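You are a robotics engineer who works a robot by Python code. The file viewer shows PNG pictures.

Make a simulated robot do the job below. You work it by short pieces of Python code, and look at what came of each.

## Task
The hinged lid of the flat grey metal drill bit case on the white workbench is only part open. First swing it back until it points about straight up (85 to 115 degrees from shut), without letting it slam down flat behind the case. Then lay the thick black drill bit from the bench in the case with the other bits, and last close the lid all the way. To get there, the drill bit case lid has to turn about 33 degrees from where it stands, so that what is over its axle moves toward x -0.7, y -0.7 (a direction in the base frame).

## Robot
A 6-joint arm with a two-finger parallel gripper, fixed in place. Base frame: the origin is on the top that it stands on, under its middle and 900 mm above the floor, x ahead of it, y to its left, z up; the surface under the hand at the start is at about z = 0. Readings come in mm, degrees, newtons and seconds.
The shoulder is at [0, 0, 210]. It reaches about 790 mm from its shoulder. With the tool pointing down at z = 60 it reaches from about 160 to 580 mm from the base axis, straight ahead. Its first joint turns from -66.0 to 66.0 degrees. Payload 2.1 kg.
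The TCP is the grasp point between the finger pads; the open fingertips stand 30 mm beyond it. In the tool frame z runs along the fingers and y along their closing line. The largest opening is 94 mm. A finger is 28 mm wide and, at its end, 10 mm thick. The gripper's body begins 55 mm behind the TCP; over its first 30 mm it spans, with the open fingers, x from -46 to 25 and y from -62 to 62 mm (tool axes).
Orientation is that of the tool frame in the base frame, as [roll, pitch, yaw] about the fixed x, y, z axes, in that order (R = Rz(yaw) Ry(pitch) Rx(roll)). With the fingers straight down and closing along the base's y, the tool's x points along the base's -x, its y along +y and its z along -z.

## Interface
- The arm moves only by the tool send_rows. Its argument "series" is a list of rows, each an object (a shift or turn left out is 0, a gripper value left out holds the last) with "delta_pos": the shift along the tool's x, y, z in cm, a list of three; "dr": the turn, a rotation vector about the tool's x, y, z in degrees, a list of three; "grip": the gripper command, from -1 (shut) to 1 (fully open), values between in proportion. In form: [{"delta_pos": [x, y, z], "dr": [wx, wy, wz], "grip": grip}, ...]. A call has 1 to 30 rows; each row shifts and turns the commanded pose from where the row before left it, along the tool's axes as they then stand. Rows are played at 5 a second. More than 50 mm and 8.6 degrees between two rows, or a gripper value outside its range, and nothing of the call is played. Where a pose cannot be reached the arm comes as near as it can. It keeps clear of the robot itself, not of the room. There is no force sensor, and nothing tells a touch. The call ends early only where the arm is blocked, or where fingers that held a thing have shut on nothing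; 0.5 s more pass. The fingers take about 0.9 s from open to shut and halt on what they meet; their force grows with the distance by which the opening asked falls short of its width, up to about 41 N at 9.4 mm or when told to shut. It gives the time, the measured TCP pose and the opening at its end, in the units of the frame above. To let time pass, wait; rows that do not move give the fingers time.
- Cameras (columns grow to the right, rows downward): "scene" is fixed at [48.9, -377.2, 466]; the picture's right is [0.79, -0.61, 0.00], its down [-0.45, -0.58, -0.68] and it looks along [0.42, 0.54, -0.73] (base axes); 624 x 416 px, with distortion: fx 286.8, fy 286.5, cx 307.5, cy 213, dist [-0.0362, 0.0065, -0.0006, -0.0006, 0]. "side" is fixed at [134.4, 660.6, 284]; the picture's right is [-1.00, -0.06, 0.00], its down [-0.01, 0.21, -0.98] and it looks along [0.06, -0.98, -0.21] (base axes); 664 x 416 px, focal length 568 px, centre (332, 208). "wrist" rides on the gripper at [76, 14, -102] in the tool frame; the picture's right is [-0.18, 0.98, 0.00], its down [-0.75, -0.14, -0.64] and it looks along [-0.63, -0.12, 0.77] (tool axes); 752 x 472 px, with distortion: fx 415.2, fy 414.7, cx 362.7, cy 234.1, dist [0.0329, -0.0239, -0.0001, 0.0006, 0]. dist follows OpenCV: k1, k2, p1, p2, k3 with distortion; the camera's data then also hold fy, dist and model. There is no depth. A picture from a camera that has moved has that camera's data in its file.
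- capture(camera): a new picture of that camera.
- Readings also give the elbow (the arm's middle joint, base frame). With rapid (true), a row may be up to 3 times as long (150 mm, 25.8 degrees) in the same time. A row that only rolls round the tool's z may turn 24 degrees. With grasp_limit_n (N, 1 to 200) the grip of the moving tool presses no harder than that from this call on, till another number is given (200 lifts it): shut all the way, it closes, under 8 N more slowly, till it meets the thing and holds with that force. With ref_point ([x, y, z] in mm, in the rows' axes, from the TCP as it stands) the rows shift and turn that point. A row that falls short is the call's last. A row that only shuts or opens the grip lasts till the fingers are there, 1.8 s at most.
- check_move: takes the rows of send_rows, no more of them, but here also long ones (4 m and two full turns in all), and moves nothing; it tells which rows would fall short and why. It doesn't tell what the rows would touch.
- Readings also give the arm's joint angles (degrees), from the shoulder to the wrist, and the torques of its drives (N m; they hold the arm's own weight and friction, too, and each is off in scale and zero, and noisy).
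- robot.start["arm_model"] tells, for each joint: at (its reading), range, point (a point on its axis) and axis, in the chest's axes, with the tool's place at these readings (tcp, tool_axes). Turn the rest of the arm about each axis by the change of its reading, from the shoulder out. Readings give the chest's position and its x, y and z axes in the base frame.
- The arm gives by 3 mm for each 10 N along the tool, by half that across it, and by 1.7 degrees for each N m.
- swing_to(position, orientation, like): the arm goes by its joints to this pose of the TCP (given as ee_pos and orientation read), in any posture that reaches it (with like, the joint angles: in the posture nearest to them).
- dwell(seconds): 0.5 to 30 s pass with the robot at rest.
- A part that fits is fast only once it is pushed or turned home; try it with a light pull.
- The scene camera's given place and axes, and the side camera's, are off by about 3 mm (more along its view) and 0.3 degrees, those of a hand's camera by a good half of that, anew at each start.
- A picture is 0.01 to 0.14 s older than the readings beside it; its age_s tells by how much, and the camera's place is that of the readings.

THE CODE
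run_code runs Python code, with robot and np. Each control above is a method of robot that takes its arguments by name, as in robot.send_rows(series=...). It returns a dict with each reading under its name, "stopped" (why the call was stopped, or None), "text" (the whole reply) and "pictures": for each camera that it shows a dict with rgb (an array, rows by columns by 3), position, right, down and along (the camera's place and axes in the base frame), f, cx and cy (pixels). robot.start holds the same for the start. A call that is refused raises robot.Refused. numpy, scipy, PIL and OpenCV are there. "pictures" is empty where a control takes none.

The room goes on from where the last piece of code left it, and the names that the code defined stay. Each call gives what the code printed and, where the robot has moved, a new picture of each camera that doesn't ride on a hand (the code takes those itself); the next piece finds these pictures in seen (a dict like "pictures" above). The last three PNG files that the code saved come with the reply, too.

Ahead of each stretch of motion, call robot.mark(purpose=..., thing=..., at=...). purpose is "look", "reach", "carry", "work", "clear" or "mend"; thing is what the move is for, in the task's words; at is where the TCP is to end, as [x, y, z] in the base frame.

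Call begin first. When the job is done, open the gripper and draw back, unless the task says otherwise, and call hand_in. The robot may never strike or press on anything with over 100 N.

Request:
begin()

```text
The code runs in /workdir/runs/start0.
time: 0.0
ee_pos: [274.0, -161.0, 253.5]
orientation: [180.0, -0.1, 180.0]
width: 94.3
joint angles: [30.7, -7.6, 0.0, 91.7, 0.0, 90.0, -30.7]
joint torques: [0.61, -5.1, -0.43, -6.07, 0.02, 0.06, -0.01]
elbow: [-27.1, 15.8, 456.7]
chest position: [0.7, 0.3, 210.8]
chest axes: [[1.0, 0.0002, 0.0], [-0.0002, 1.0, 0.0], [0.0, 0.0, 1.0]]
at 0 s; pictures: scene, side
```

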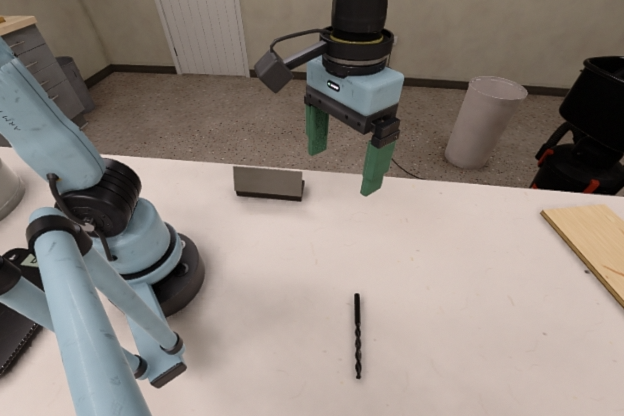

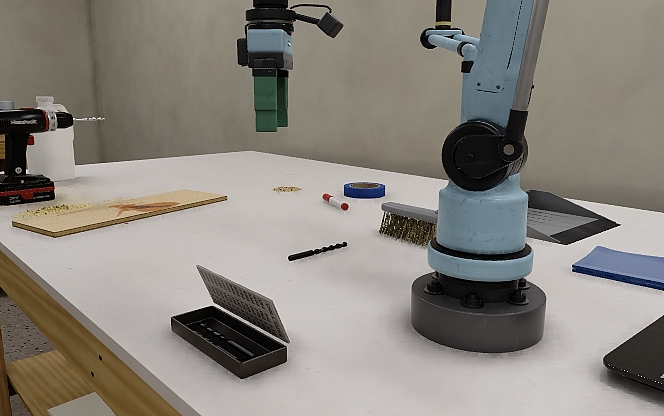

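```python
import cv2, json
from PIL import Image
s=robot.start
print(s.keys())
for k,v in s.items():
    if k not in('pictures',): print(k,v)
for c,p in s['pictures'].items():
    print(c,{k:v for k,v in p.items() if k!='rgb'})
w=robot.capture(camera='wrist')
print(w['text'])
print({k:v for k,v in w['pictures']['wrist'].items() if k!='rgb'})
def crop(p,box,sc,name):
    im=Image.fromarray(p['rgb']).crop(box); im=im.resize((int(im.width*sc),int(im.height*sc)),Image.BICUBIC); im.save(name)
crop(s['pictures']['side'],(150,240,310,390),7,'a.png')
crop(s['pictures']['scene'],(215,145,325,220),10,'b.png')
Image.fromarray(w['pictures']['wrist']['rgb']).save('c.png')
```

```text
dict_keys(['stopped', 'text', 'time', 'ee_pos', 'orientation', 'width', 'joint angles', 'joint torques', 'elbow', 'chest position', 'chest axes', 'pictures', 'arm_model'])
stopped None
text time: 0.0
ee_pos: [274.0, -161.0, 253.5]
orientation: [180.0, -0.1, 180.0]
width: 94.3
joint angles: [30.7, -7.6, 0.0, 91.7, 0.0, 90.0, -30.7]
joint torques: [0.61, -5.1, -0.43, -6.07, 0.02, 0.06, -0.01]
elbow: [-27.1, 15.8, 456.7]
chest position: [0.7, 0.3, 210.8]
chest axes: [[1.0, 0.0002, 0.0], [-0.0002, 1.0, 0.0], [0.0, 0.0, 1.0]]
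time 0.0
ee_pos [274.0, -161.0, 253.5]
orientation [180.0, -0.1, 180.0]
width 94.3
joint angles [30.7, -7.6, 0.0, 91.7, 0.0, 90.0, -30.7]
joint torques [0.61, -5.1, -0.43, -6.07, 0.02, 0.06, -0.01]
elbow [-27.1, 15.8, 456.7]
chest position [0.7, 0.3, 210.8]
chest axes [[1.0, 0.0002, 0.0], [-0.0002, 1.0, 0.0], [0.0, 0.0, 1.0]]
arm_model {'at': [30.65, -7.59, 0.0, 91.71, 0.0, 89.97, -30.67], 'range': [[-64.0, 64.0], [-52.0, 84.0], [0.0, 0.0], [28.0, 167.0], [-164.0, 164.0], [-115.0, 115.0], [-172.0, 172.0]], 'point': [[0.0, 0.0, -110.0], [0.0, 0.0, 0.0], [-8.5, 5.0, 74.4], [-28.4, 16.8, 247.8], [186.6, -110.6, 240.3], [272.6, -161.6, 240.3], [272.6, -161.6, 179.3]], 'axis': [[0.0, 0.0, -1.0], [0.0, 0.0, 0.0], [0.0, 0.0, 0.0], [0.0, 0.0, 0.0], [0.8603, -0.5098, 0.0], [0.5098, 0.8603, 0.0], [0.0005, -0.0002, -1.0]], 'slides': [False, False, False, False, False, False, False], 'tcp': [272.7, -161.6, 44.3], 'tool_axes': [[-1.0, -0.0003, -0.0005], [-0.0003, 1.0, -0.0002], [0.0005, -0.0002, -1.0]]}
scene {'position': array([  48.9, -377.2,  466. ]), 'right': array([ 0.7899, -0.6132,  0.    ]), 'down': array([-0.45  , -0.5797, -0.6793]), 'along': array([ 0.4166,  0.5366, -0.7338]), 'f': 286.8, 'cx': 307.5, 'cy': 213.0, 'fy': 286.5, 'dist': array([-0.0362,  0.0065, -0.0006, -0.0006,  0.    ]), 'model': 'radial', 'age_s': 0.087}
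wrist {'position': array([ 195.7, -147.5,  357.2]), 'right': array([ 0.1835,  0.983 , -0.0012]), 'down': array([ 0.7542, -0.1399,  0.6416]), 'along': array([ 0.6305, -0.1187, -0.7671]), 'f': 415.2, 'cx': 362.7, 'cy': 234.1, 'fy': 414.7, 'dist': array([ 0.0329, -0.0239, -0.0001,  0.0006,  0.    ]), 'model': 'radial', 'age_s': 0.11}
side {'position': array([134.4, 660.6, 284. ]), 'right': array([-0.9981, -0.062 ,  0.    ]), 'down': array([-0.013 ,  0.2091, -0.9778]), 'along': array([ 0.0607, -0.9759, -0.2095]), 'f': 567.9, 'cx': 332.0, 'cy': 208.0, 'age_s': 0.087}
taken
{'position': array([ 195.7, -147.5,  357.2]), 'right': array([ 0.1835,  0.983 , -0.0012]), 'down': array([ 0.7542, -0.1399,  0.6416]), 'along': array([ 0.6305, -0.1187, -0.7671]), 'f': 415.2, 'cx': 362.7, 'cy': 234.1, 'fy': 414.7, 'dist': array([ 0.0329, -0.0239, -0.0001,  0.0006,  0.    ]), 'model': 'radial', 'age_s': 0.11}
at 0 s; pictures: a.png, b.png, c.png
```

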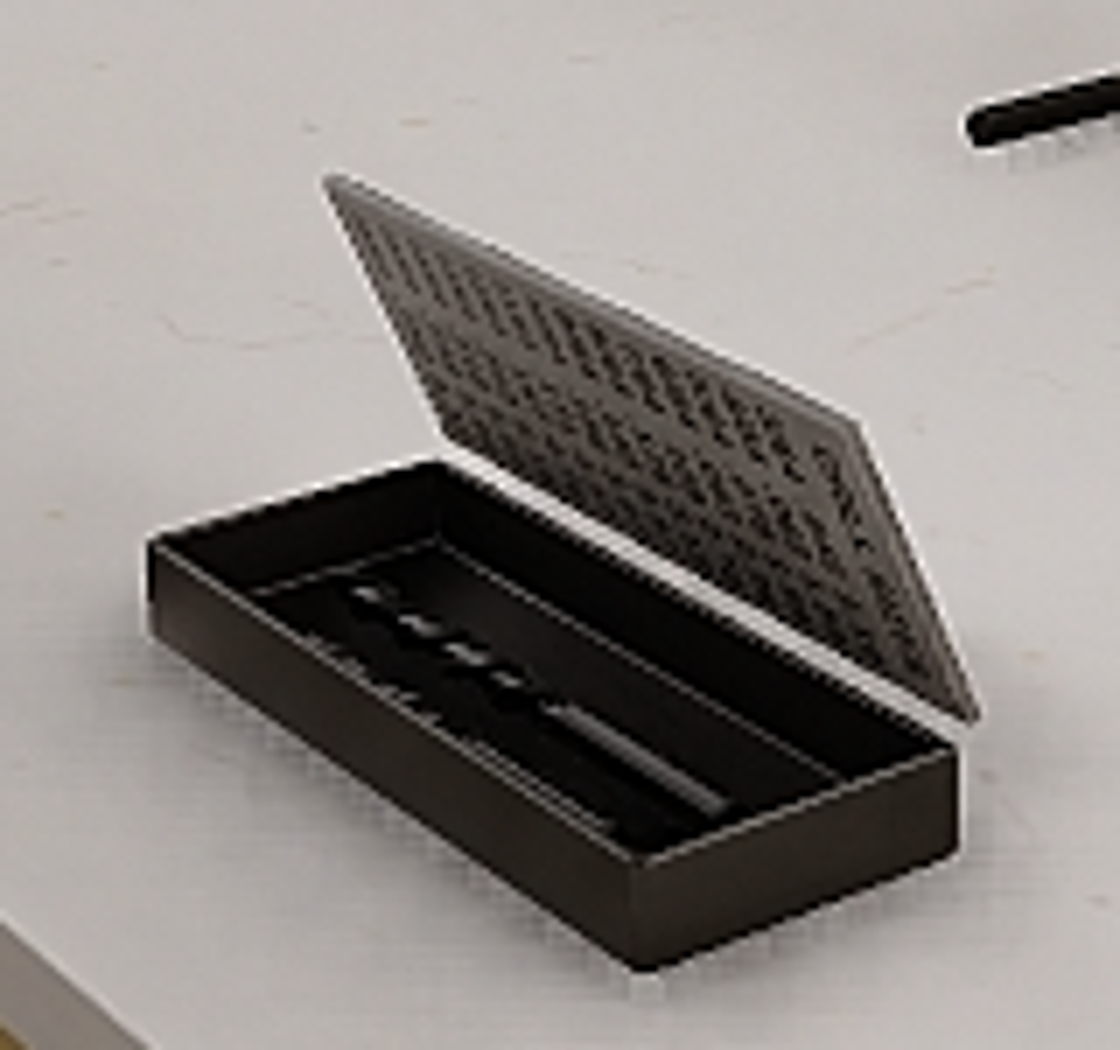

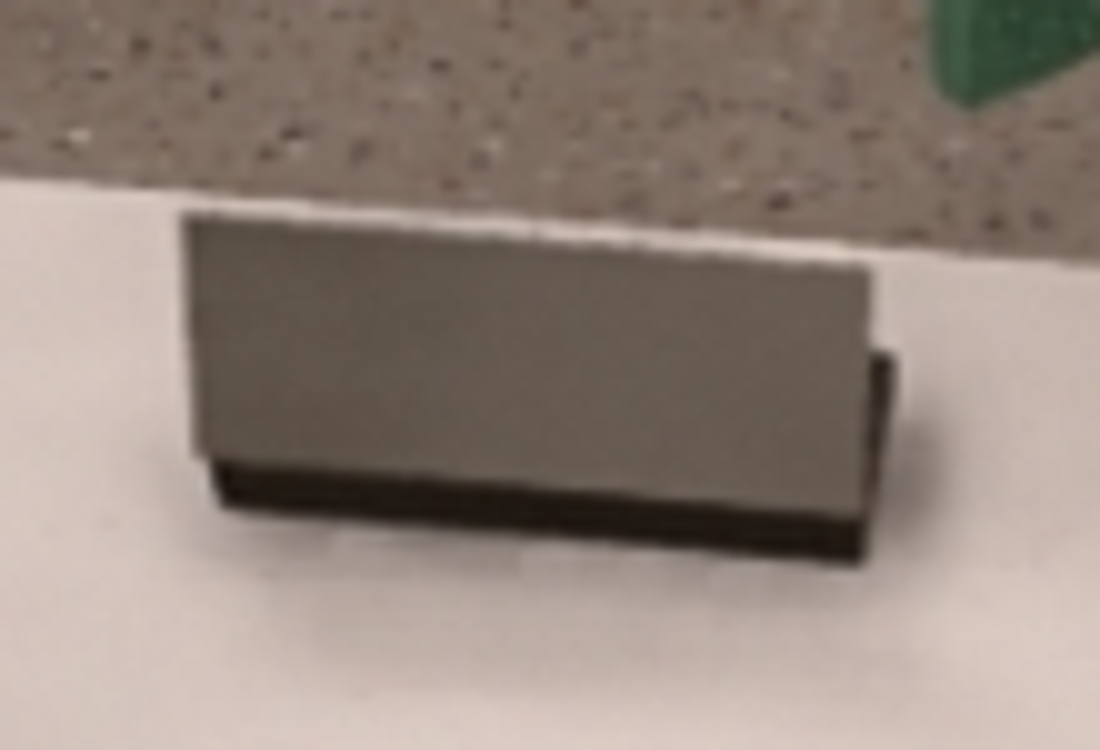

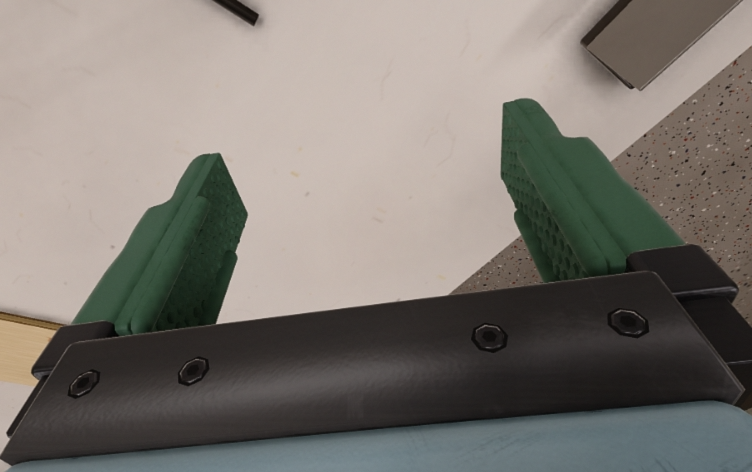

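```python
from scipy.spatial.transform import Rotation as Rot, Slerp
from scipy.optimize import least_squares
np.set_printoptions(precision=2,suppress=True,linewidth=160)
def KD(p):
    K=np.array([[p['f'],0,p['cx']],[0,p.get('fy',p['f']),p['cy']],[0,0,1.]]); D=np.array(p.get('dist',np.zeros(5)),float); return K,D
def Rc(p): return np.array([p['right'],p['down'],p['along']],float)
def proj(p,X):
    X=np.atleast_2d(np.array(X,float)); K,D=KD(p)
    Y=(X-p['position'])@Rc(p).T
    return cv2.projectPoints(Y,np.zeros(3),np.zeros(3),K,D)[0][:,0]
def ray(p,uv):
    K,D=KD(p); n=cv2.undistortPoints(np.array([[uv]],float),K,D)[0,0]
    d=Rc(p).T@np.array([n[0],n[1],1]); return np.array(p['position'],float),d/np.linalg.norm(d)
def onz(p,uv,z=0):
    o,d=ray(p,uv); return o+d*(z-o[2])/d[2]
def tri(*a):
    A=np.zeros((3,3));b=np.zeros(3);rs=[]
    for p,uv in a:
        o,d=ray(p,uv);M=np.eye(3)-np.outer(d,d);A+=M;b+=M@o;rs.append((o,M))
    X=np.linalg.solve(A,b); return X,[round(float(np.linalg.norm(M@(X-o))),1) for o,M in rs]
S0=s['pictures']['scene'];D0=s['pictures']['side'];W0=w['pictures']['wrist']
def uc(off,sc): return lambda x,y:(off[0]+(x+.5)/sc-.5,off[1]+(y+.5)/sc-.5)
a=uc((150,240),7);b=uc((215,145),10)
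print('lid top far',tri((D0,a(328,178)),(S0,b(872,268))))
print('lid top near',tri((D0,a(858,420)),(S0,b(183,213))))
print('lid hinge far',tri((D0,a(445,438)),(S0,b(866,520))))
print('lid hinge near',tri((D0,a(980,718)),(S0,b(197,455))))
print('box bot back near',tri((D0,a(960,850)),(S0,b(222,505))))
print('box top front far',tri((D0,a(150,541)),(S0,b(895,355))))
for q in [(150,635),(645,974),(960,850)]: print(onz(D0,a(*q)))
for q in [(222,505),(864,567)]: print(onz(S0,b(*q)))
crop(D0,(275,230,360,270),12,'a.png')
crop(S0,(330,285,385,390),9,'b.png')
crop(W0,(560,0,752,110),6,'c.png')
```

```text
lid top far (array([338.32,  15.41,  72.59]), [0.5, 0.5])
lid top near (array([228.6 , 123.27,  73.2 ]), [0.1, 0.1])
lid hinge far (array([323.96,  -0.89,  18.57]), [1.2, 1.2])
lid hinge near (array([213.46, 108.52,  20.18]), [0.1, 0.1])
box bot back near (array([216.87, 111.17,   0.  ]), [0.3, 0.3])
box top front far (array([364.03,  41.82,  16.32]), [0.3, 0.3])
[364.86  43.11   0.  ]
[255.95 151.09   0.  ]
[216.54 111.36   0.  ]
[217.2  111.27   0.  ]
[324.18   1.95   0.  ]
at 0 s; pictures: a.png, b.png, c.png
```

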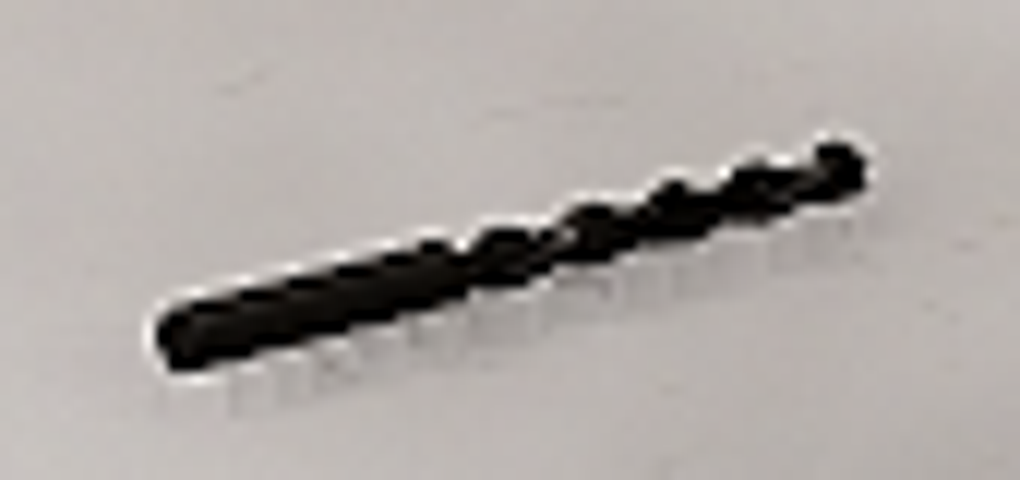

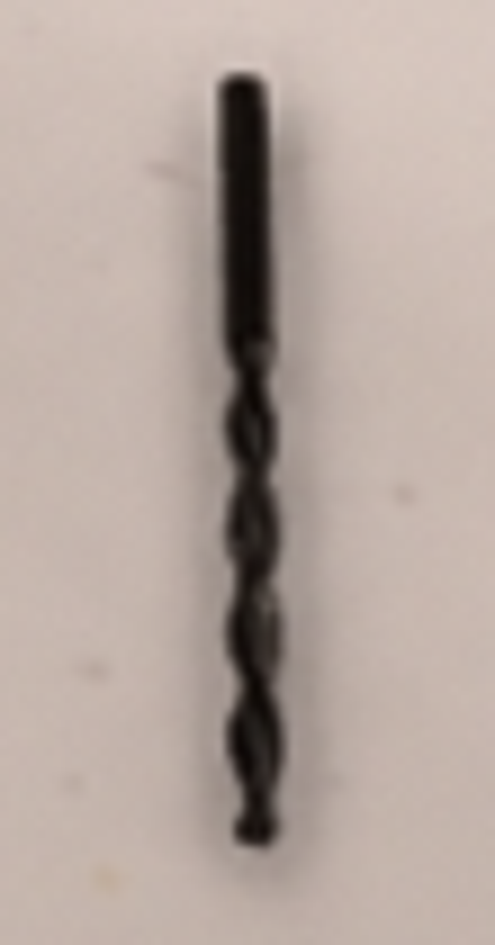

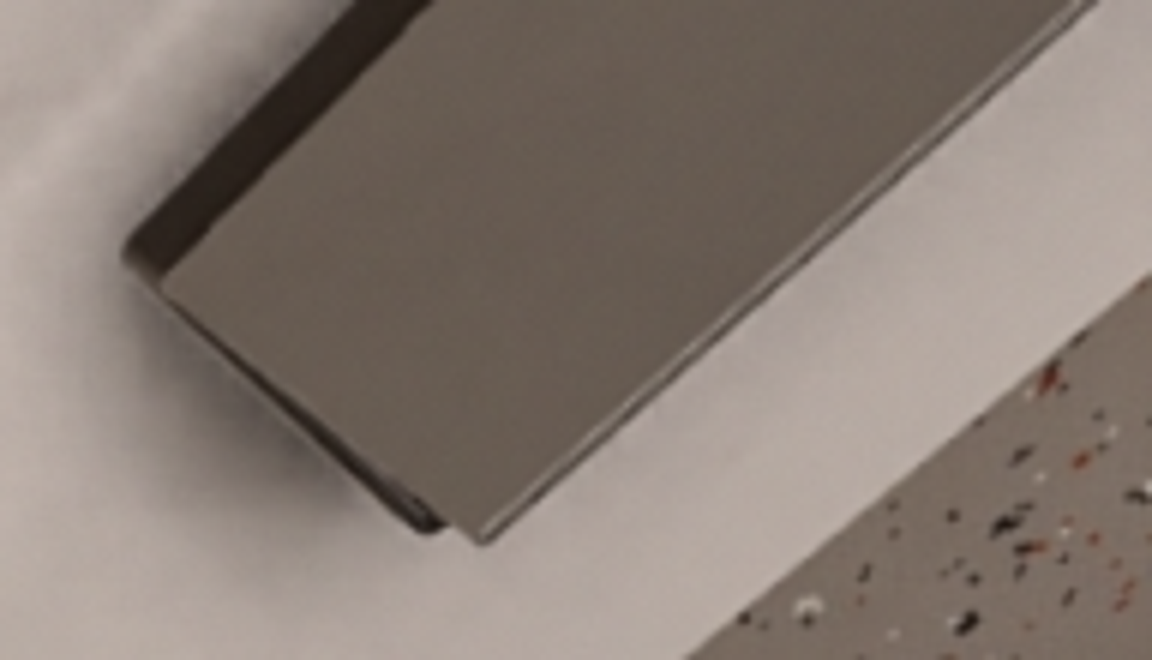

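```python
a2=uc((275,230),12);b2=uc((330,285),9);c2=uc((560,0),6)
e1=tri((D0,a2(178,338)),(S0,b2(242,82)));e2=tri((D0,a2(855,168)),(S0,b2(257,838)))
print(e1,e2,np.linalg.norm(e1[0]-e2[0]))
print(onz(S0,b2(242,82),4),onz(S0,b2(257,840),4),onz(S0,b2(248,350),4),onz(W0,(255,19),4))
print('dia',np.linalg.norm(onz(S0,b2(221,200),4)-onz(S0,b2(270,200),4)))
print('lid top far',tri((D0,a(328,178)),(S0,b(872,268)),(W0,c2(484,543))))
print('lid hinge far',tri((D0,a(445,438)),(S0,b(866,520)),(W0,c2(162,285))))
print('front top far',tri((D0,a(150,541)),(S0,b(895,355)),(W0,c2(428,536))))
print('back bot far',onz(W0,c2(120,255),0))
# box fit
obs=[(D0,a(150,541),(1,1,1)),(D0,a(150,635),(1,1,0)),(D0,a(640,864),(-1,1,1)),(D0,a(645,975),(-1,1,0)),(D0,a(960,738),(-1,-1,1)),(D0,a(960,850),(-1,-1,0)),(D0,a(440,457),(1,-1,1)),
(S0,b(222,505),(-1,-1,0)),(S0,b(864,567),(1,-1,0)),(S0,b(895,355),(1,1,1)),(W0,c2(428,536),(1,1,1)),(W0,c2(120,255),(1,-1,0))]
def cor(x,k):
    u=np.array([np.cos(x[2]),np.sin(x[2]),0]);n=np.array([-u[1],u[0],0])
    return np.array([x[0],x[1],0])+u*k[0]*x[3]/2+n*k[1]*x[4]/2+np.array([0,0,k[2]*x[5]])
r=least_squares(lambda x:np.concatenate([proj(p,cor(x,k))[0]-uv for p,uv,k in obs]),[290,77,-.78,153,57,17])
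print(r.x,np.degrees(r.x[2]),r.fun)
C=np.array([r.x[0],r.x[1],0]);U=np.array([np.cos(r.x[2]),np.sin(r.x[2]),0]);N=np.array([-U[1],U[0],0]);Z=np.array([0,0,1.])
def loc(X): X=np.array(X)-C; return np.array([X@U,X@N,X[2]])
def glob(u,n,z): return C+u*U+n*N+z*Z
for nm,X in [('ltf',[338.32,15.41,72.59]),('ltn',[228.6,123.27,73.2]),('lhf',[323.96,-.89,18.57]),('lhn',[213.46,108.52,20.18])]: print(nm,loc(X))
for q in [(345,585),(725,810),(305,640),(610,828)]: print(loc(onz(D0,a(*q),4.5)))
print('floor corner',loc(onz(D0,a(437,538),1.2)))
im=Image.fromarray((255*(D0['rgb']/255.)**0.5).astype('uint8')).crop((165,295,295,385)).resize((1300,900),Image.BICUBIC);im.save('a.png')
```

```text
(array([ 261.52, -243.62,    3.78]), [0.5, 0.5]) (array([ 170.83, -340.75,    2.75]), [0.6, 0.6]) 132.89050660240423
[ 260.83 -243.75    4.  ] [ 169.66 -341.05    4.  ] [ 224.67 -282.45    4.  ] [ 258.56 -244.05    4.  ]
dia 9.228696744735498
lid top far (array([337.9 ,  17.2 ,  72.89]), [0.6, 1.8, 1.7])
lid hinge far (array([323.04,   0.97,  18.82]), [1.8, 2.0, 2.3])
front top far (array([363.6,  43. ,  16.6]), [0.5, 1.2, 1.2])
back bot far [323.52   4.93   0.  ]
[289.9   77.76  -0.78 151.43  56.    17.34] -44.8619302818918 [ 0.04  0.17  0.91  0.42  0.06 -0.39 -0.07 -0.18 -0.26  0.79  0.02 -0.02  0.5   0.32 -0.27  0.1  -0.78 -0.57 -0.75 -0.85  0.31  0.56 -0.69  0.5 ]
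ltf [ 78.3  -10.04  72.59]
ltn [-75.56 -10.98  73.2 ]
lhf [ 79.62 -31.72  18.57]
lhn [-75.88 -32.12  20.18]
[64.89 -1.84  4.5 ]
[-48.81  -3.76   4.5 ]
[49.06 14.24  4.5 ]
[-42.23  12.46   4.5 ]
floor corner [ 79.48 -27.98   1.2 ]
at 0 s; pictures: a.png
```

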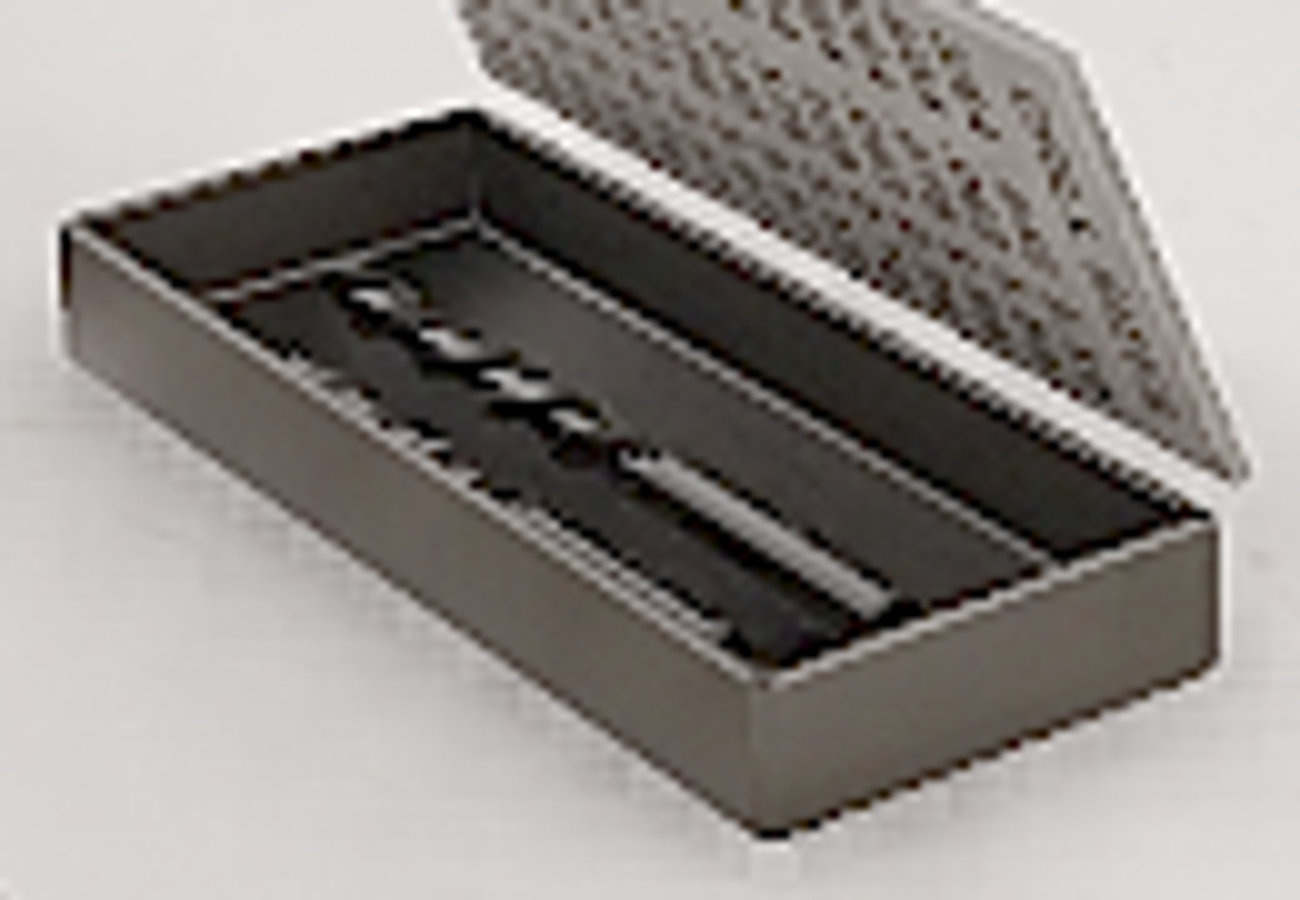

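```python
def gam(p,g=0.6): return {**p,'rgb':(255*(p['rgb']/255.)**g).astype('uint8')}
crop(gam(S0),(285,70,415,205),8,'a.png')
crop(gam(D0),(225,0,355,145),7,'b.png')
crop(gam(W0),(50,80,720,350),2.2,'c.png')
```

```text
at 0 s; pictures: a.png, b.png, c.png
```

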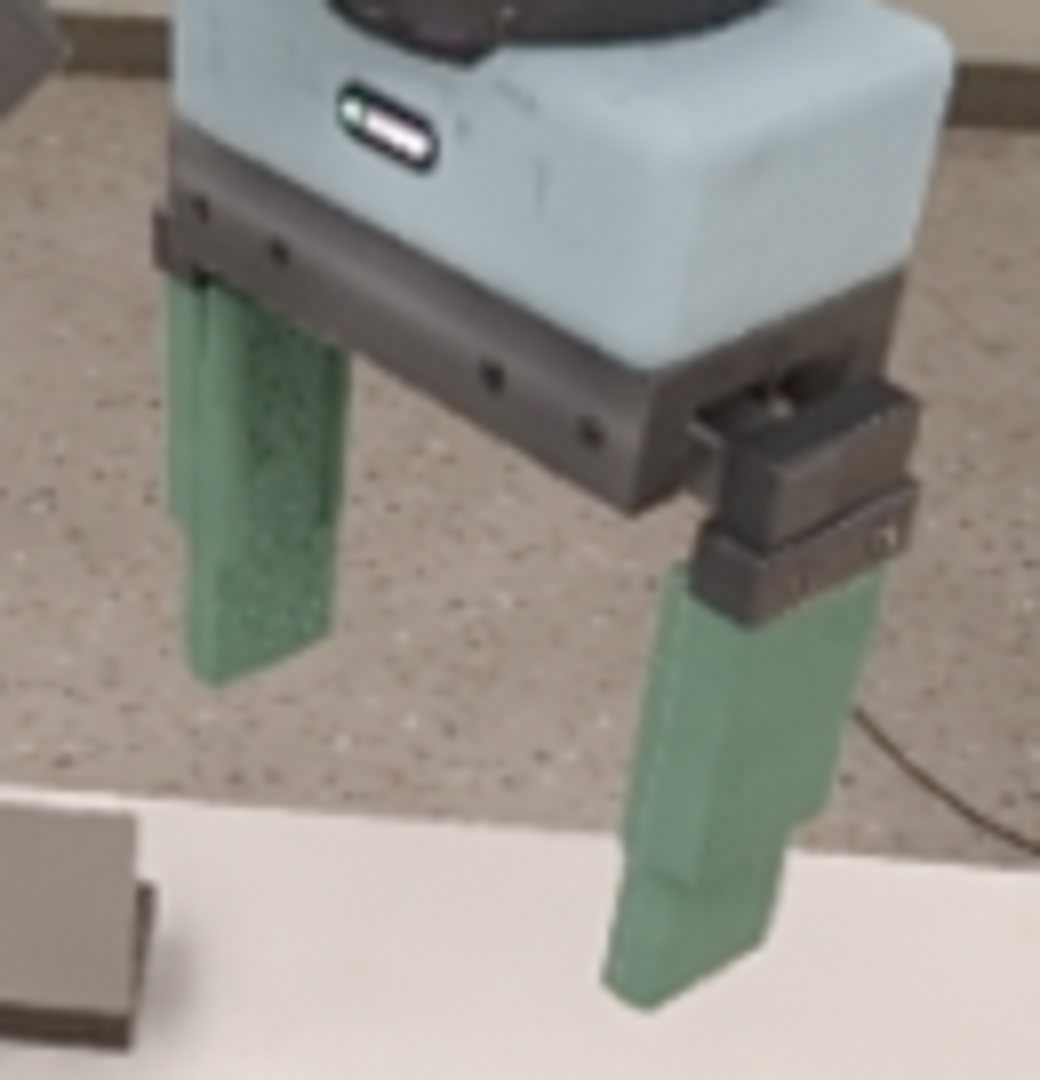

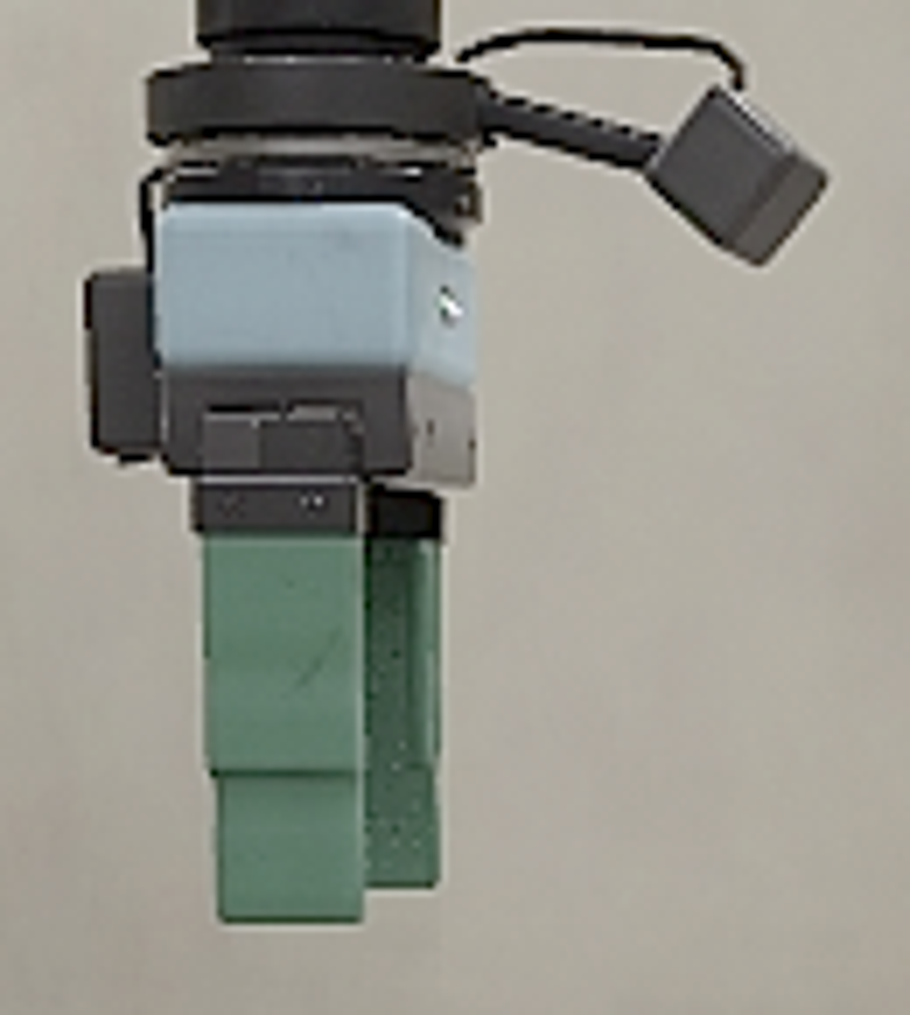

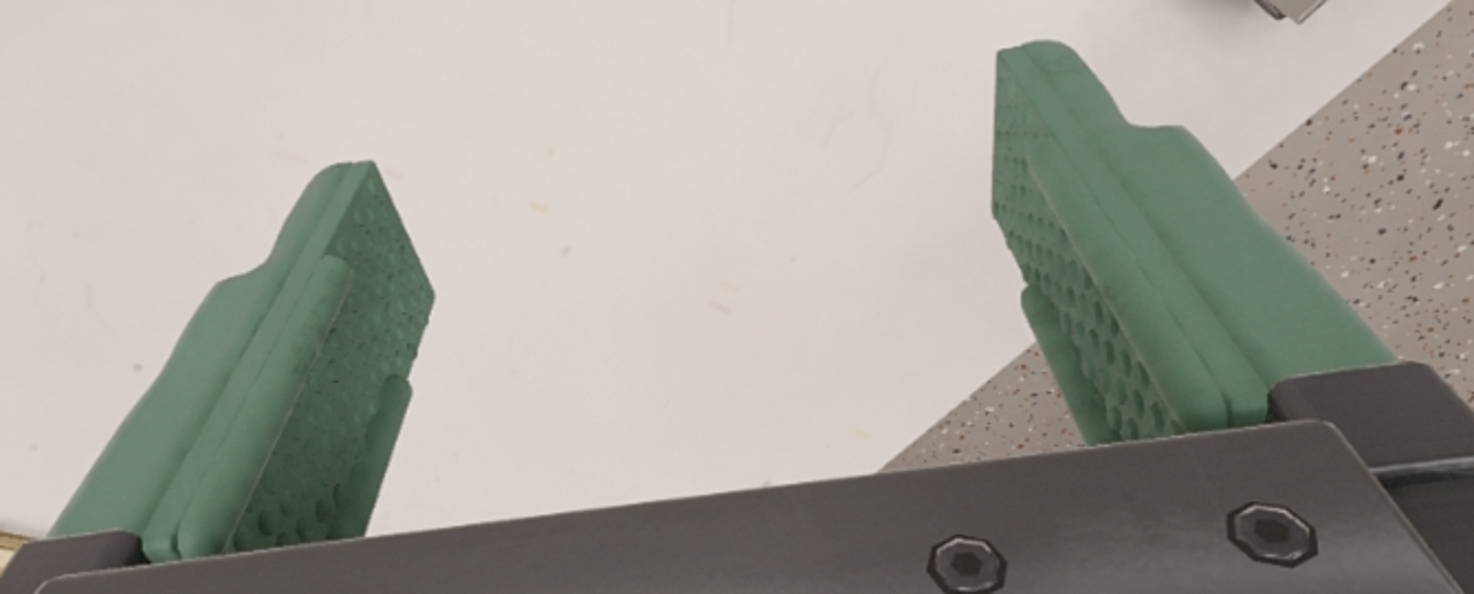

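```python
def Rof(o): return Rot.from_euler('xyz',o,degrees=True)
R0=Rot.from_matrix(np.diag([-1.,1,-1]))
def Rd(psi): return Rot.from_euler('z',psi,degrees=True)*R0
Rt=Rof(s['orientation']);pt=np.array(s['ee_pos'])
c3=uc((50,80),2.2)
for q in [(998,50),(1060,42),(1128,124),(1182,127),(1270,228),(1395,360),(1035,150),(372,161),(330,167),(265,266),(217,283),(48,535),(347,262)]:
    o,d=ray(W0,c3(*q));o=Rt.inv().apply(o-pt);d=Rt.inv().apply(d);print(q,o+d*(14-o[0])/d[0])
print('cam in tool',o)
def g_of(wd): return float(np.clip(wd/94*2-1,-1,1))
cur={'p':pt.copy(),'R':Rt,'w':94.}
last=s
def rows_of(poses,start=None):
    st=start or cur
    p,R=st['p'],st['R'];rows=[]
    for q,Q,wd in poses:
        r={'delta_pos':(R.inv().apply(q-p)/10).tolist(),'dr':(R.inv()*Q).as_rotvec(degrees=True).tolist()}
        if wd is not None: r['grip']=g_of(wd)
        rows.append(r);p,R=q,Q
    return rows
def ease(n):
    t=np.arange(1,n+1)/n; return 0.35*t+0.65*(t*t*(3-2*t))
def bez(P,t):
    P=[np.array(x,float) for x in P]
    while len(P)>1:P=[(1-t)*P[i]+t*P[i+1] for i in range(len(P)-1)]
    return P[0]
def path(ctrl,R1,n,w1=None,start=None,rend=1.0,rbeg=0.0):
    st=start or cur
    sl=Slerp([0,1],Rot.concatenate([st['R'],R1]));out=[]
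    for t in ease(n):
        tr=float(np.clip((t-rbeg)/(rend-rbeg),0,1))
        out.append((bez([st['p']]+list(ctrl),t),sl(tr),None if w1 is None else st['w']+(w1-st['w'])*tr))
    return out
def info(poses,start=None):
    rows=rows_of(poses,start)
    print(len(rows),'rows; max step',max(np.linalg.norm(r['delta_pos']) for r in rows)*10,'max turn',max(np.linalg.norm(r['dr']) for r in rows))
    return rows
def go(poses,**kw):
    global last
    last=robot.send_rows(series=rows_of(poses),**kw)
    cur['p'],cur['R']=poses[-1][0].copy(),poses[-1][1]
    for q in poses:
        if q[2] is not None: cur['w']=q[2]
    print(last['text']);print('stopped',last['stopped'],'err',np.array(last['ee_pos'])-cur['p'],(Rof(last['orientation'])*cur['R'].inv()).as_rotvec(degrees=True),'loc',loc(last['ee_pos']))
    return last
PSI=np.degrees(r.x[2])
P1=path([glob(20,-40,230),glob(0,-14,135)],Rd(PSI),10,w1=30)
print(robot.check_move(series=info(P1))['text'])
```

```text
(998, 50) [14.   49.73 33.45]
(1060, 42) [14.   58.59 32.42]
(1128, 124) [14.   59.01  5.38]
(1182, 127) [14.   64.47  2.52]
(1270, 228) [ 14.    64.34 -20.6 ]
(1395, 360) [ 14.    64.94 -42.05]
(1035, 150) [14.   46.7   2.74]
(372, 161) [ 14.   -52.36  32.69]
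(330, 167) [ 14.   -59.93  33.1 ]
(265, 266) [ 14.   -60.8    4.68]
(217, 283) [ 14.   -67.14   2.12]
(48, 535) [ 14.   -67.21 -42.49]
(347, 262) [ 14.   -47.55   2.28]
cam in tool [  78.48   13.5  -103.56]
10 rows; max step 37.745485157466156 max turn 5.885899120804886
every row is in reach
at 0 s; pictures: scene, side
```

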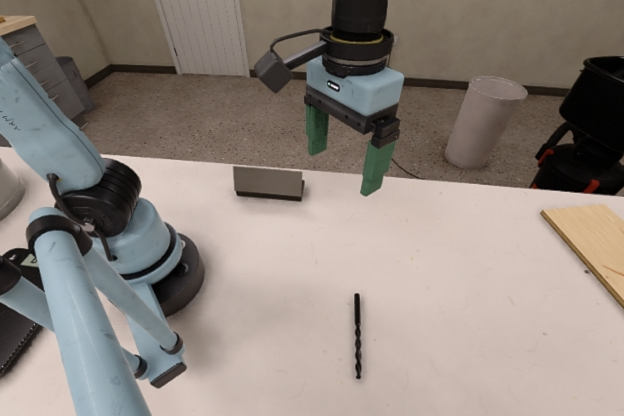

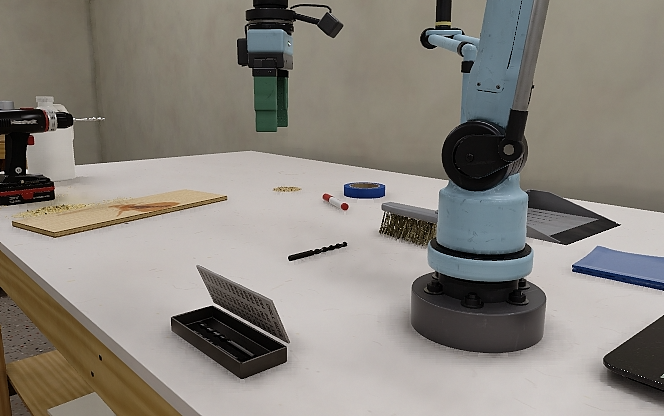

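```python
T=glob(0,-13,135)
P1=path([glob(15,-35,225),T],Rd(PSI),11,w1=26)
info(P1)
robot.mark(purpose='reach',thing='drill bit case lid',at=T.tolist())
go(P1)
W1=robot.capture(camera='wrist')['pictures']['wrist']
crop(gam(W1,0.7),(0,0,752,472),2,'a.png')
```

```text
11 rows; max step 35.195135983944276 max turn 5.392881861066205
time: 2.7
ee_pos: [278.8, 68.4, 135.8]
orientation: [180.0, 0.1, 135.2]
width: 26.0
joint angles: [-13.8, -6.5, 0.0, 120.4, -0.1, 90.0, 58.5]
joint torques: [0.42, -4.51, -0.3, -5.62, 0.01, 0.11, 0.02]
elbow: [-29.4, -4.7, 456.7]
joints allow a turn about the tool's z of: [110.0, -230.0]
chest position: [0.7, 0.3, 210.8]
chest axes: [[1.0, 0.0, 0.0], [0.0, 1.0, 0.0], [0.0, 0.0, 1.0]]
stopped None err [-1.93 -0.14  0.8 ] [-0.07 -0.07  0.06] loc [ -1.27 -14.46 135.8 ]
at 3 s; pictures: scene, side, a.png
```

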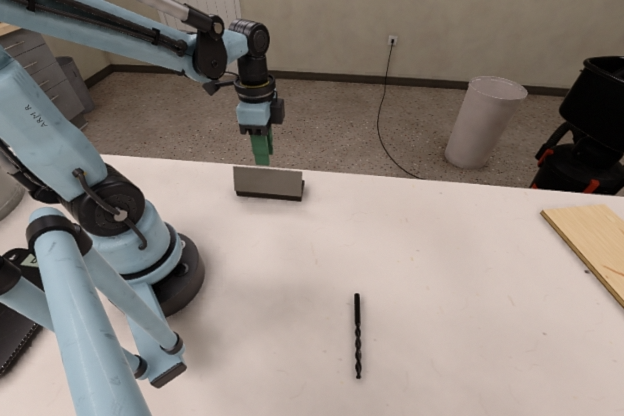

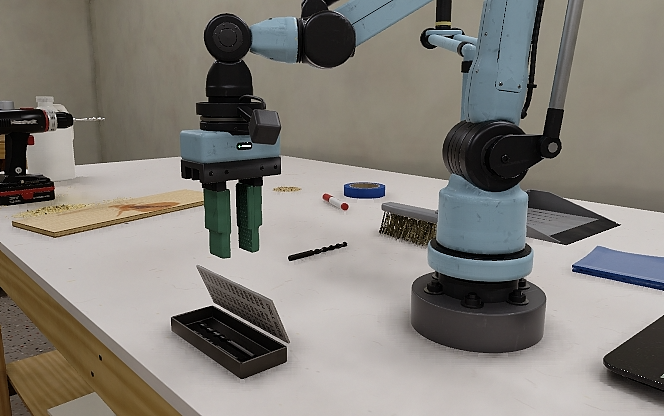

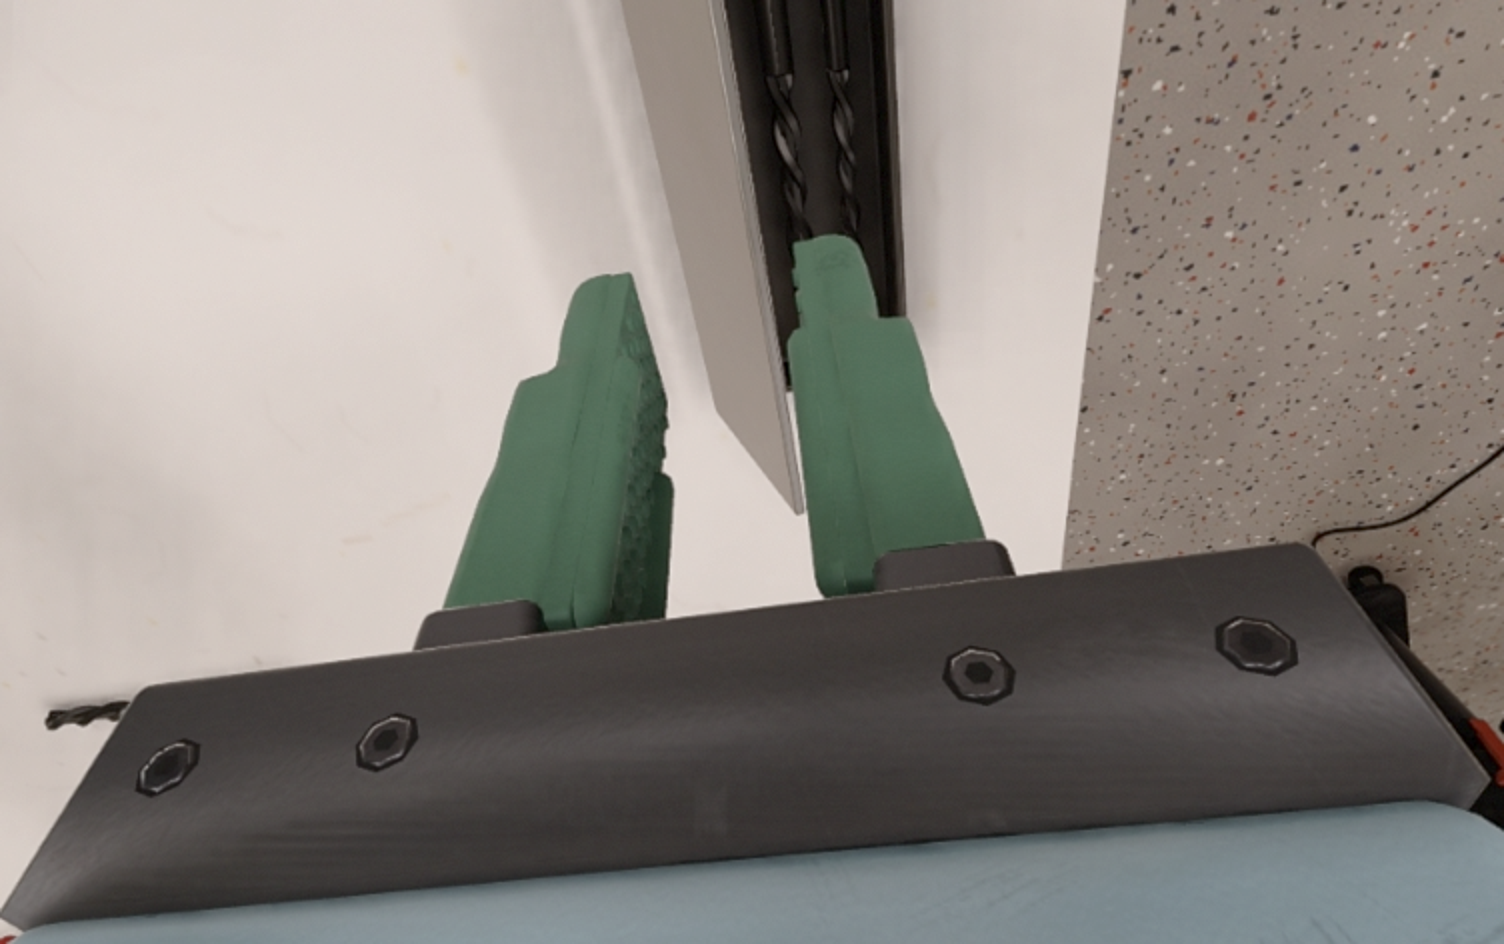

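```python
h=uc((0,0),2)
def onplane(p,uv,n0):
    o,d=ray(p,uv);return o+d*(n0-(o-C)@N)/(d@N)
print('lid top far',[loc(x) if i==0 else x for i,x in enumerate(tri((D0,a(328,178)),(S0,b(872,268)),(W1,h(800,514))))])
print('lid hinge far',[loc(x) if i==0 else x for i,x in enumerate(tri((D0,a(445,438)),(S0,b(866,520)),(W1,h(717,410))))])
for nm,q,z in [('edge',(722,0),72),('edge',(803,512),72),('hinge',(621,0),20),('hinge',(717,410),20),('b8',(771,0),5),('b8',(779,75),5),('b8',(797,200),5),('b6',(834,0),4),('b6',(838,70),4),('b6',(850,210),4),('front',(893,0),17),('front',(906,310),17)]:
    print(nm,loc(onz(W1,h(*q),z)))
Rt=Rof(last['orientation']);pt=np.array(last['ee_pos'])
for q in [(630,274),(578,285),(794,242),(855,240),(519,380),(910,319),(790,335)]:
    o,d=ray(W1,h(*q));o=Rt.inv().apply(o-pt);d=Rt.inv().apply(d);print(q,o+d*(14-o[0])/d[0],o+d*(30-o[2])/d[2])
print(o)
D1=seen['side']
def draw(p,pts,box,sc,name,g=0.7,lines=()):
    im=np.array(Image.fromarray(gam(p,g)['rgb']).crop(box).resize((int((box[2]-box[0])*sc),int((box[3]-box[1])*sc)),Image.BICUBIC))
    f=lambda X:(proj(p,X)-box[:2]+.5)*sc-.5
    if len(pts):
        for u in f(pts): cv2.circle(im,(int(round(u[0])),int(round(u[1]))),3,(255,0,0),-1)
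    for A,B in lines:
        cv2.polylines(im,[f(np.linspace(A,B,12)).round().astype(np.int32)],False,(0,200,255),1)
    Image.fromarray(im).save(name)
tips=[pt+Rt.apply([x,y,30]) for x in(-14,14) for y in(-23,-13,13,23)]
draw(D1,tips,(160,170,310,390),5,'a.png')
```

```text
lid top far [array([78.01, -9.24, 72.39]), [0.7, 0.8, 0.8]]
lid hinge far [array([ 79.11, -31.64,  18.29]), [1.6, 0.9, 0.9]]
edge [-46.87  -6.57  72.  ]
edge [77.7  -7.59 72.  ]
hinge [-41.41 -31.37  20.  ]
hinge [ 76.87 -31.55  20.  ]
b8 [-32.2   2.8   5. ]
b8 [-14.87   2.34   5.  ]
b8 [18.97  2.76  5.  ]
b6 [-29.14  18.12   4.  ]
b6 [-12.96  17.59   4.  ]
b6 [25.17 17.49  4.  ]
front [-29.29  30.61  17.  ]
front [53.28 30.22 17.  ]
(630, 274) [ 14.   -14.08  30.11] [ 14.05 -14.06  30.  ]
(578, 285) [ 14.   -23.28  29.31] [ 13.67 -23.47  30.  ]
(794, 242) [14.   14.46 31.42] [14.66 14.46 30.  ]
(855, 240) [14.   24.38 28.17] [13.12 24.53 30.  ]
(519, 380) [ 14.   -28.42   1.37] [ -3.31 -40.27  30.  ]
(910, 319) [14.   28.77  0.88] [-3.69 32.94 30.  ]
(790, 335) [14.  12.   1.8] [-2.97 11.42 30.  ]
[  76.14   14.13 -101.43]
at 3 s; pictures: a.png
```

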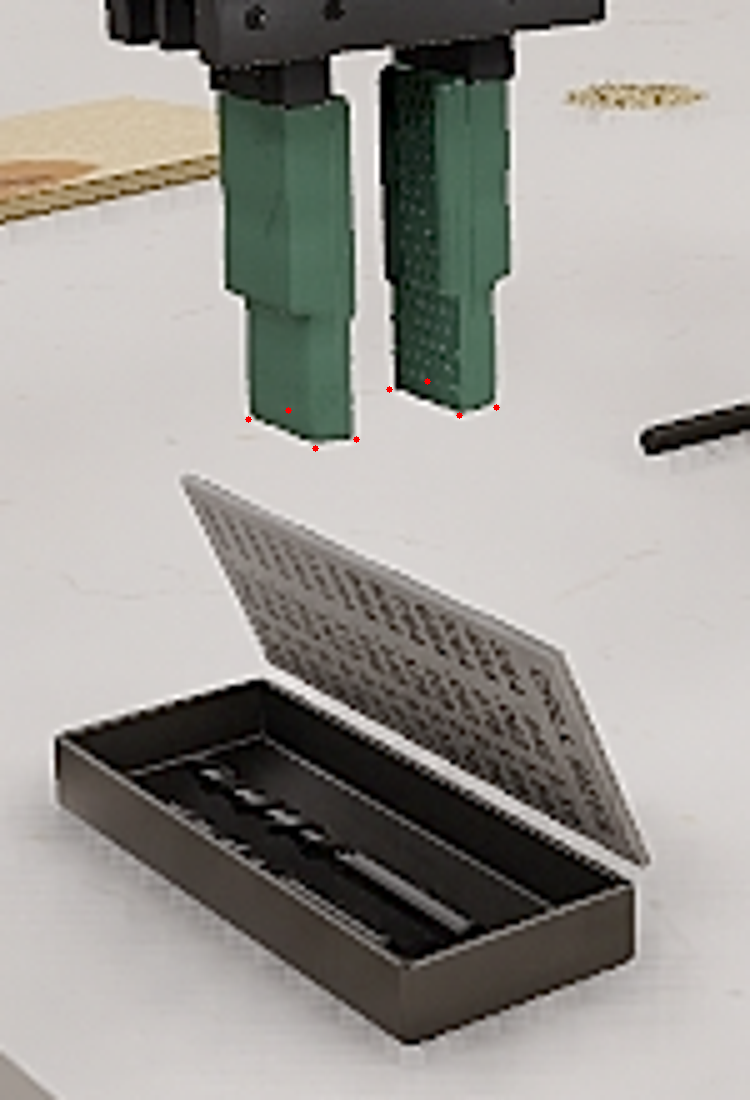

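```python
cur['p']=cur['p']+np.array([-1.5,0,0.8])   # start reading was noisy
Rc_=Rd(PSI)
T=glob(0,-11,91)
P=path([glob(0,-11,120),T],Rc_,5,w1=18);info(P)
robot.mark(purpose='reach',thing='drill bit case lid',at=T.tolist())
go(P)
W2=robot.capture(camera='wrist')['pictures']['wrist']
T=glob(0,-46.5,93)
P=path([glob(0,-30,96),T],Rc_,9);info(P)
robot.mark(purpose='work',thing='drill bit case lid',at=T.tolist())
go(P)
W3=robot.capture(camera='wrist')['pictures']['wrist']
crop(gam(W2,0.7),(150,0,600,350),2,'a.png')
crop(gam(W3,0.6),(0,0,752,472),2,'b.png')
```

```text
5 rows; max step 11.870202282592036 max turn 6.361110643708502e-15
time: 4.1
ee_pos: [283.2, 69.0, 90.7]
orientation: [180.0, 0.1, 135.3]
width: 18.7
joint angles: [-13.9, 2.4, 0.0, 133.8, -0.1, 90.0, 58.6]
joint torques: [0.64, -5.39, -0.27, -4.72, 0.09, 0.03, -0.03]
elbow: [11.4, 3.7, 458.2]
joints allow a turn about the tool's z of: [110.0, -230.0]
chest position: [0.7, 0.3, 210.8]
chest axes: [[1.0, 0.0, 0.0], [0.0, 1.0, 0.0], [0.0, 0.0, 1.0]]
stopped None err [ 1.06 -0.96 -0.3 ] [-0.07 -0.07  0.16] loc [  1.43 -10.93  90.7 ]
9 rows; max step 5.218824956485669 max turn 5.451278669051462e-34
time: 6.1
ee_pos: [258.3, 43.2, 93.3]
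orientation: [180.0, 0.1, 135.2]
width: 18.7
joint angles: [-9.8, -5.1, 0.0, 132.8, -0.1, 89.9, 54.5]
joint torques: [0.74, -4.01, -0.26, -4.98, 0.04, 0.06, -0.04]
elbow: [-24.3, -4.9, 460.3]
joints allow a turn about the tool's z of: [110.0, -220.0]
chest position: [0.7, 0.3, 210.8]
chest axes: [[1.0, 0.0, 0.0], [0.0, 1.0, 0.0], [0.0, 0.0, 1.0]]
stopped None err [ 1.2 -1.6  0.3] [-0.07 -0.07  0.06] loc [  1.98 -46.78  93.3 ]
at 6 s; pictures: scene, side, a.png, b.png
```

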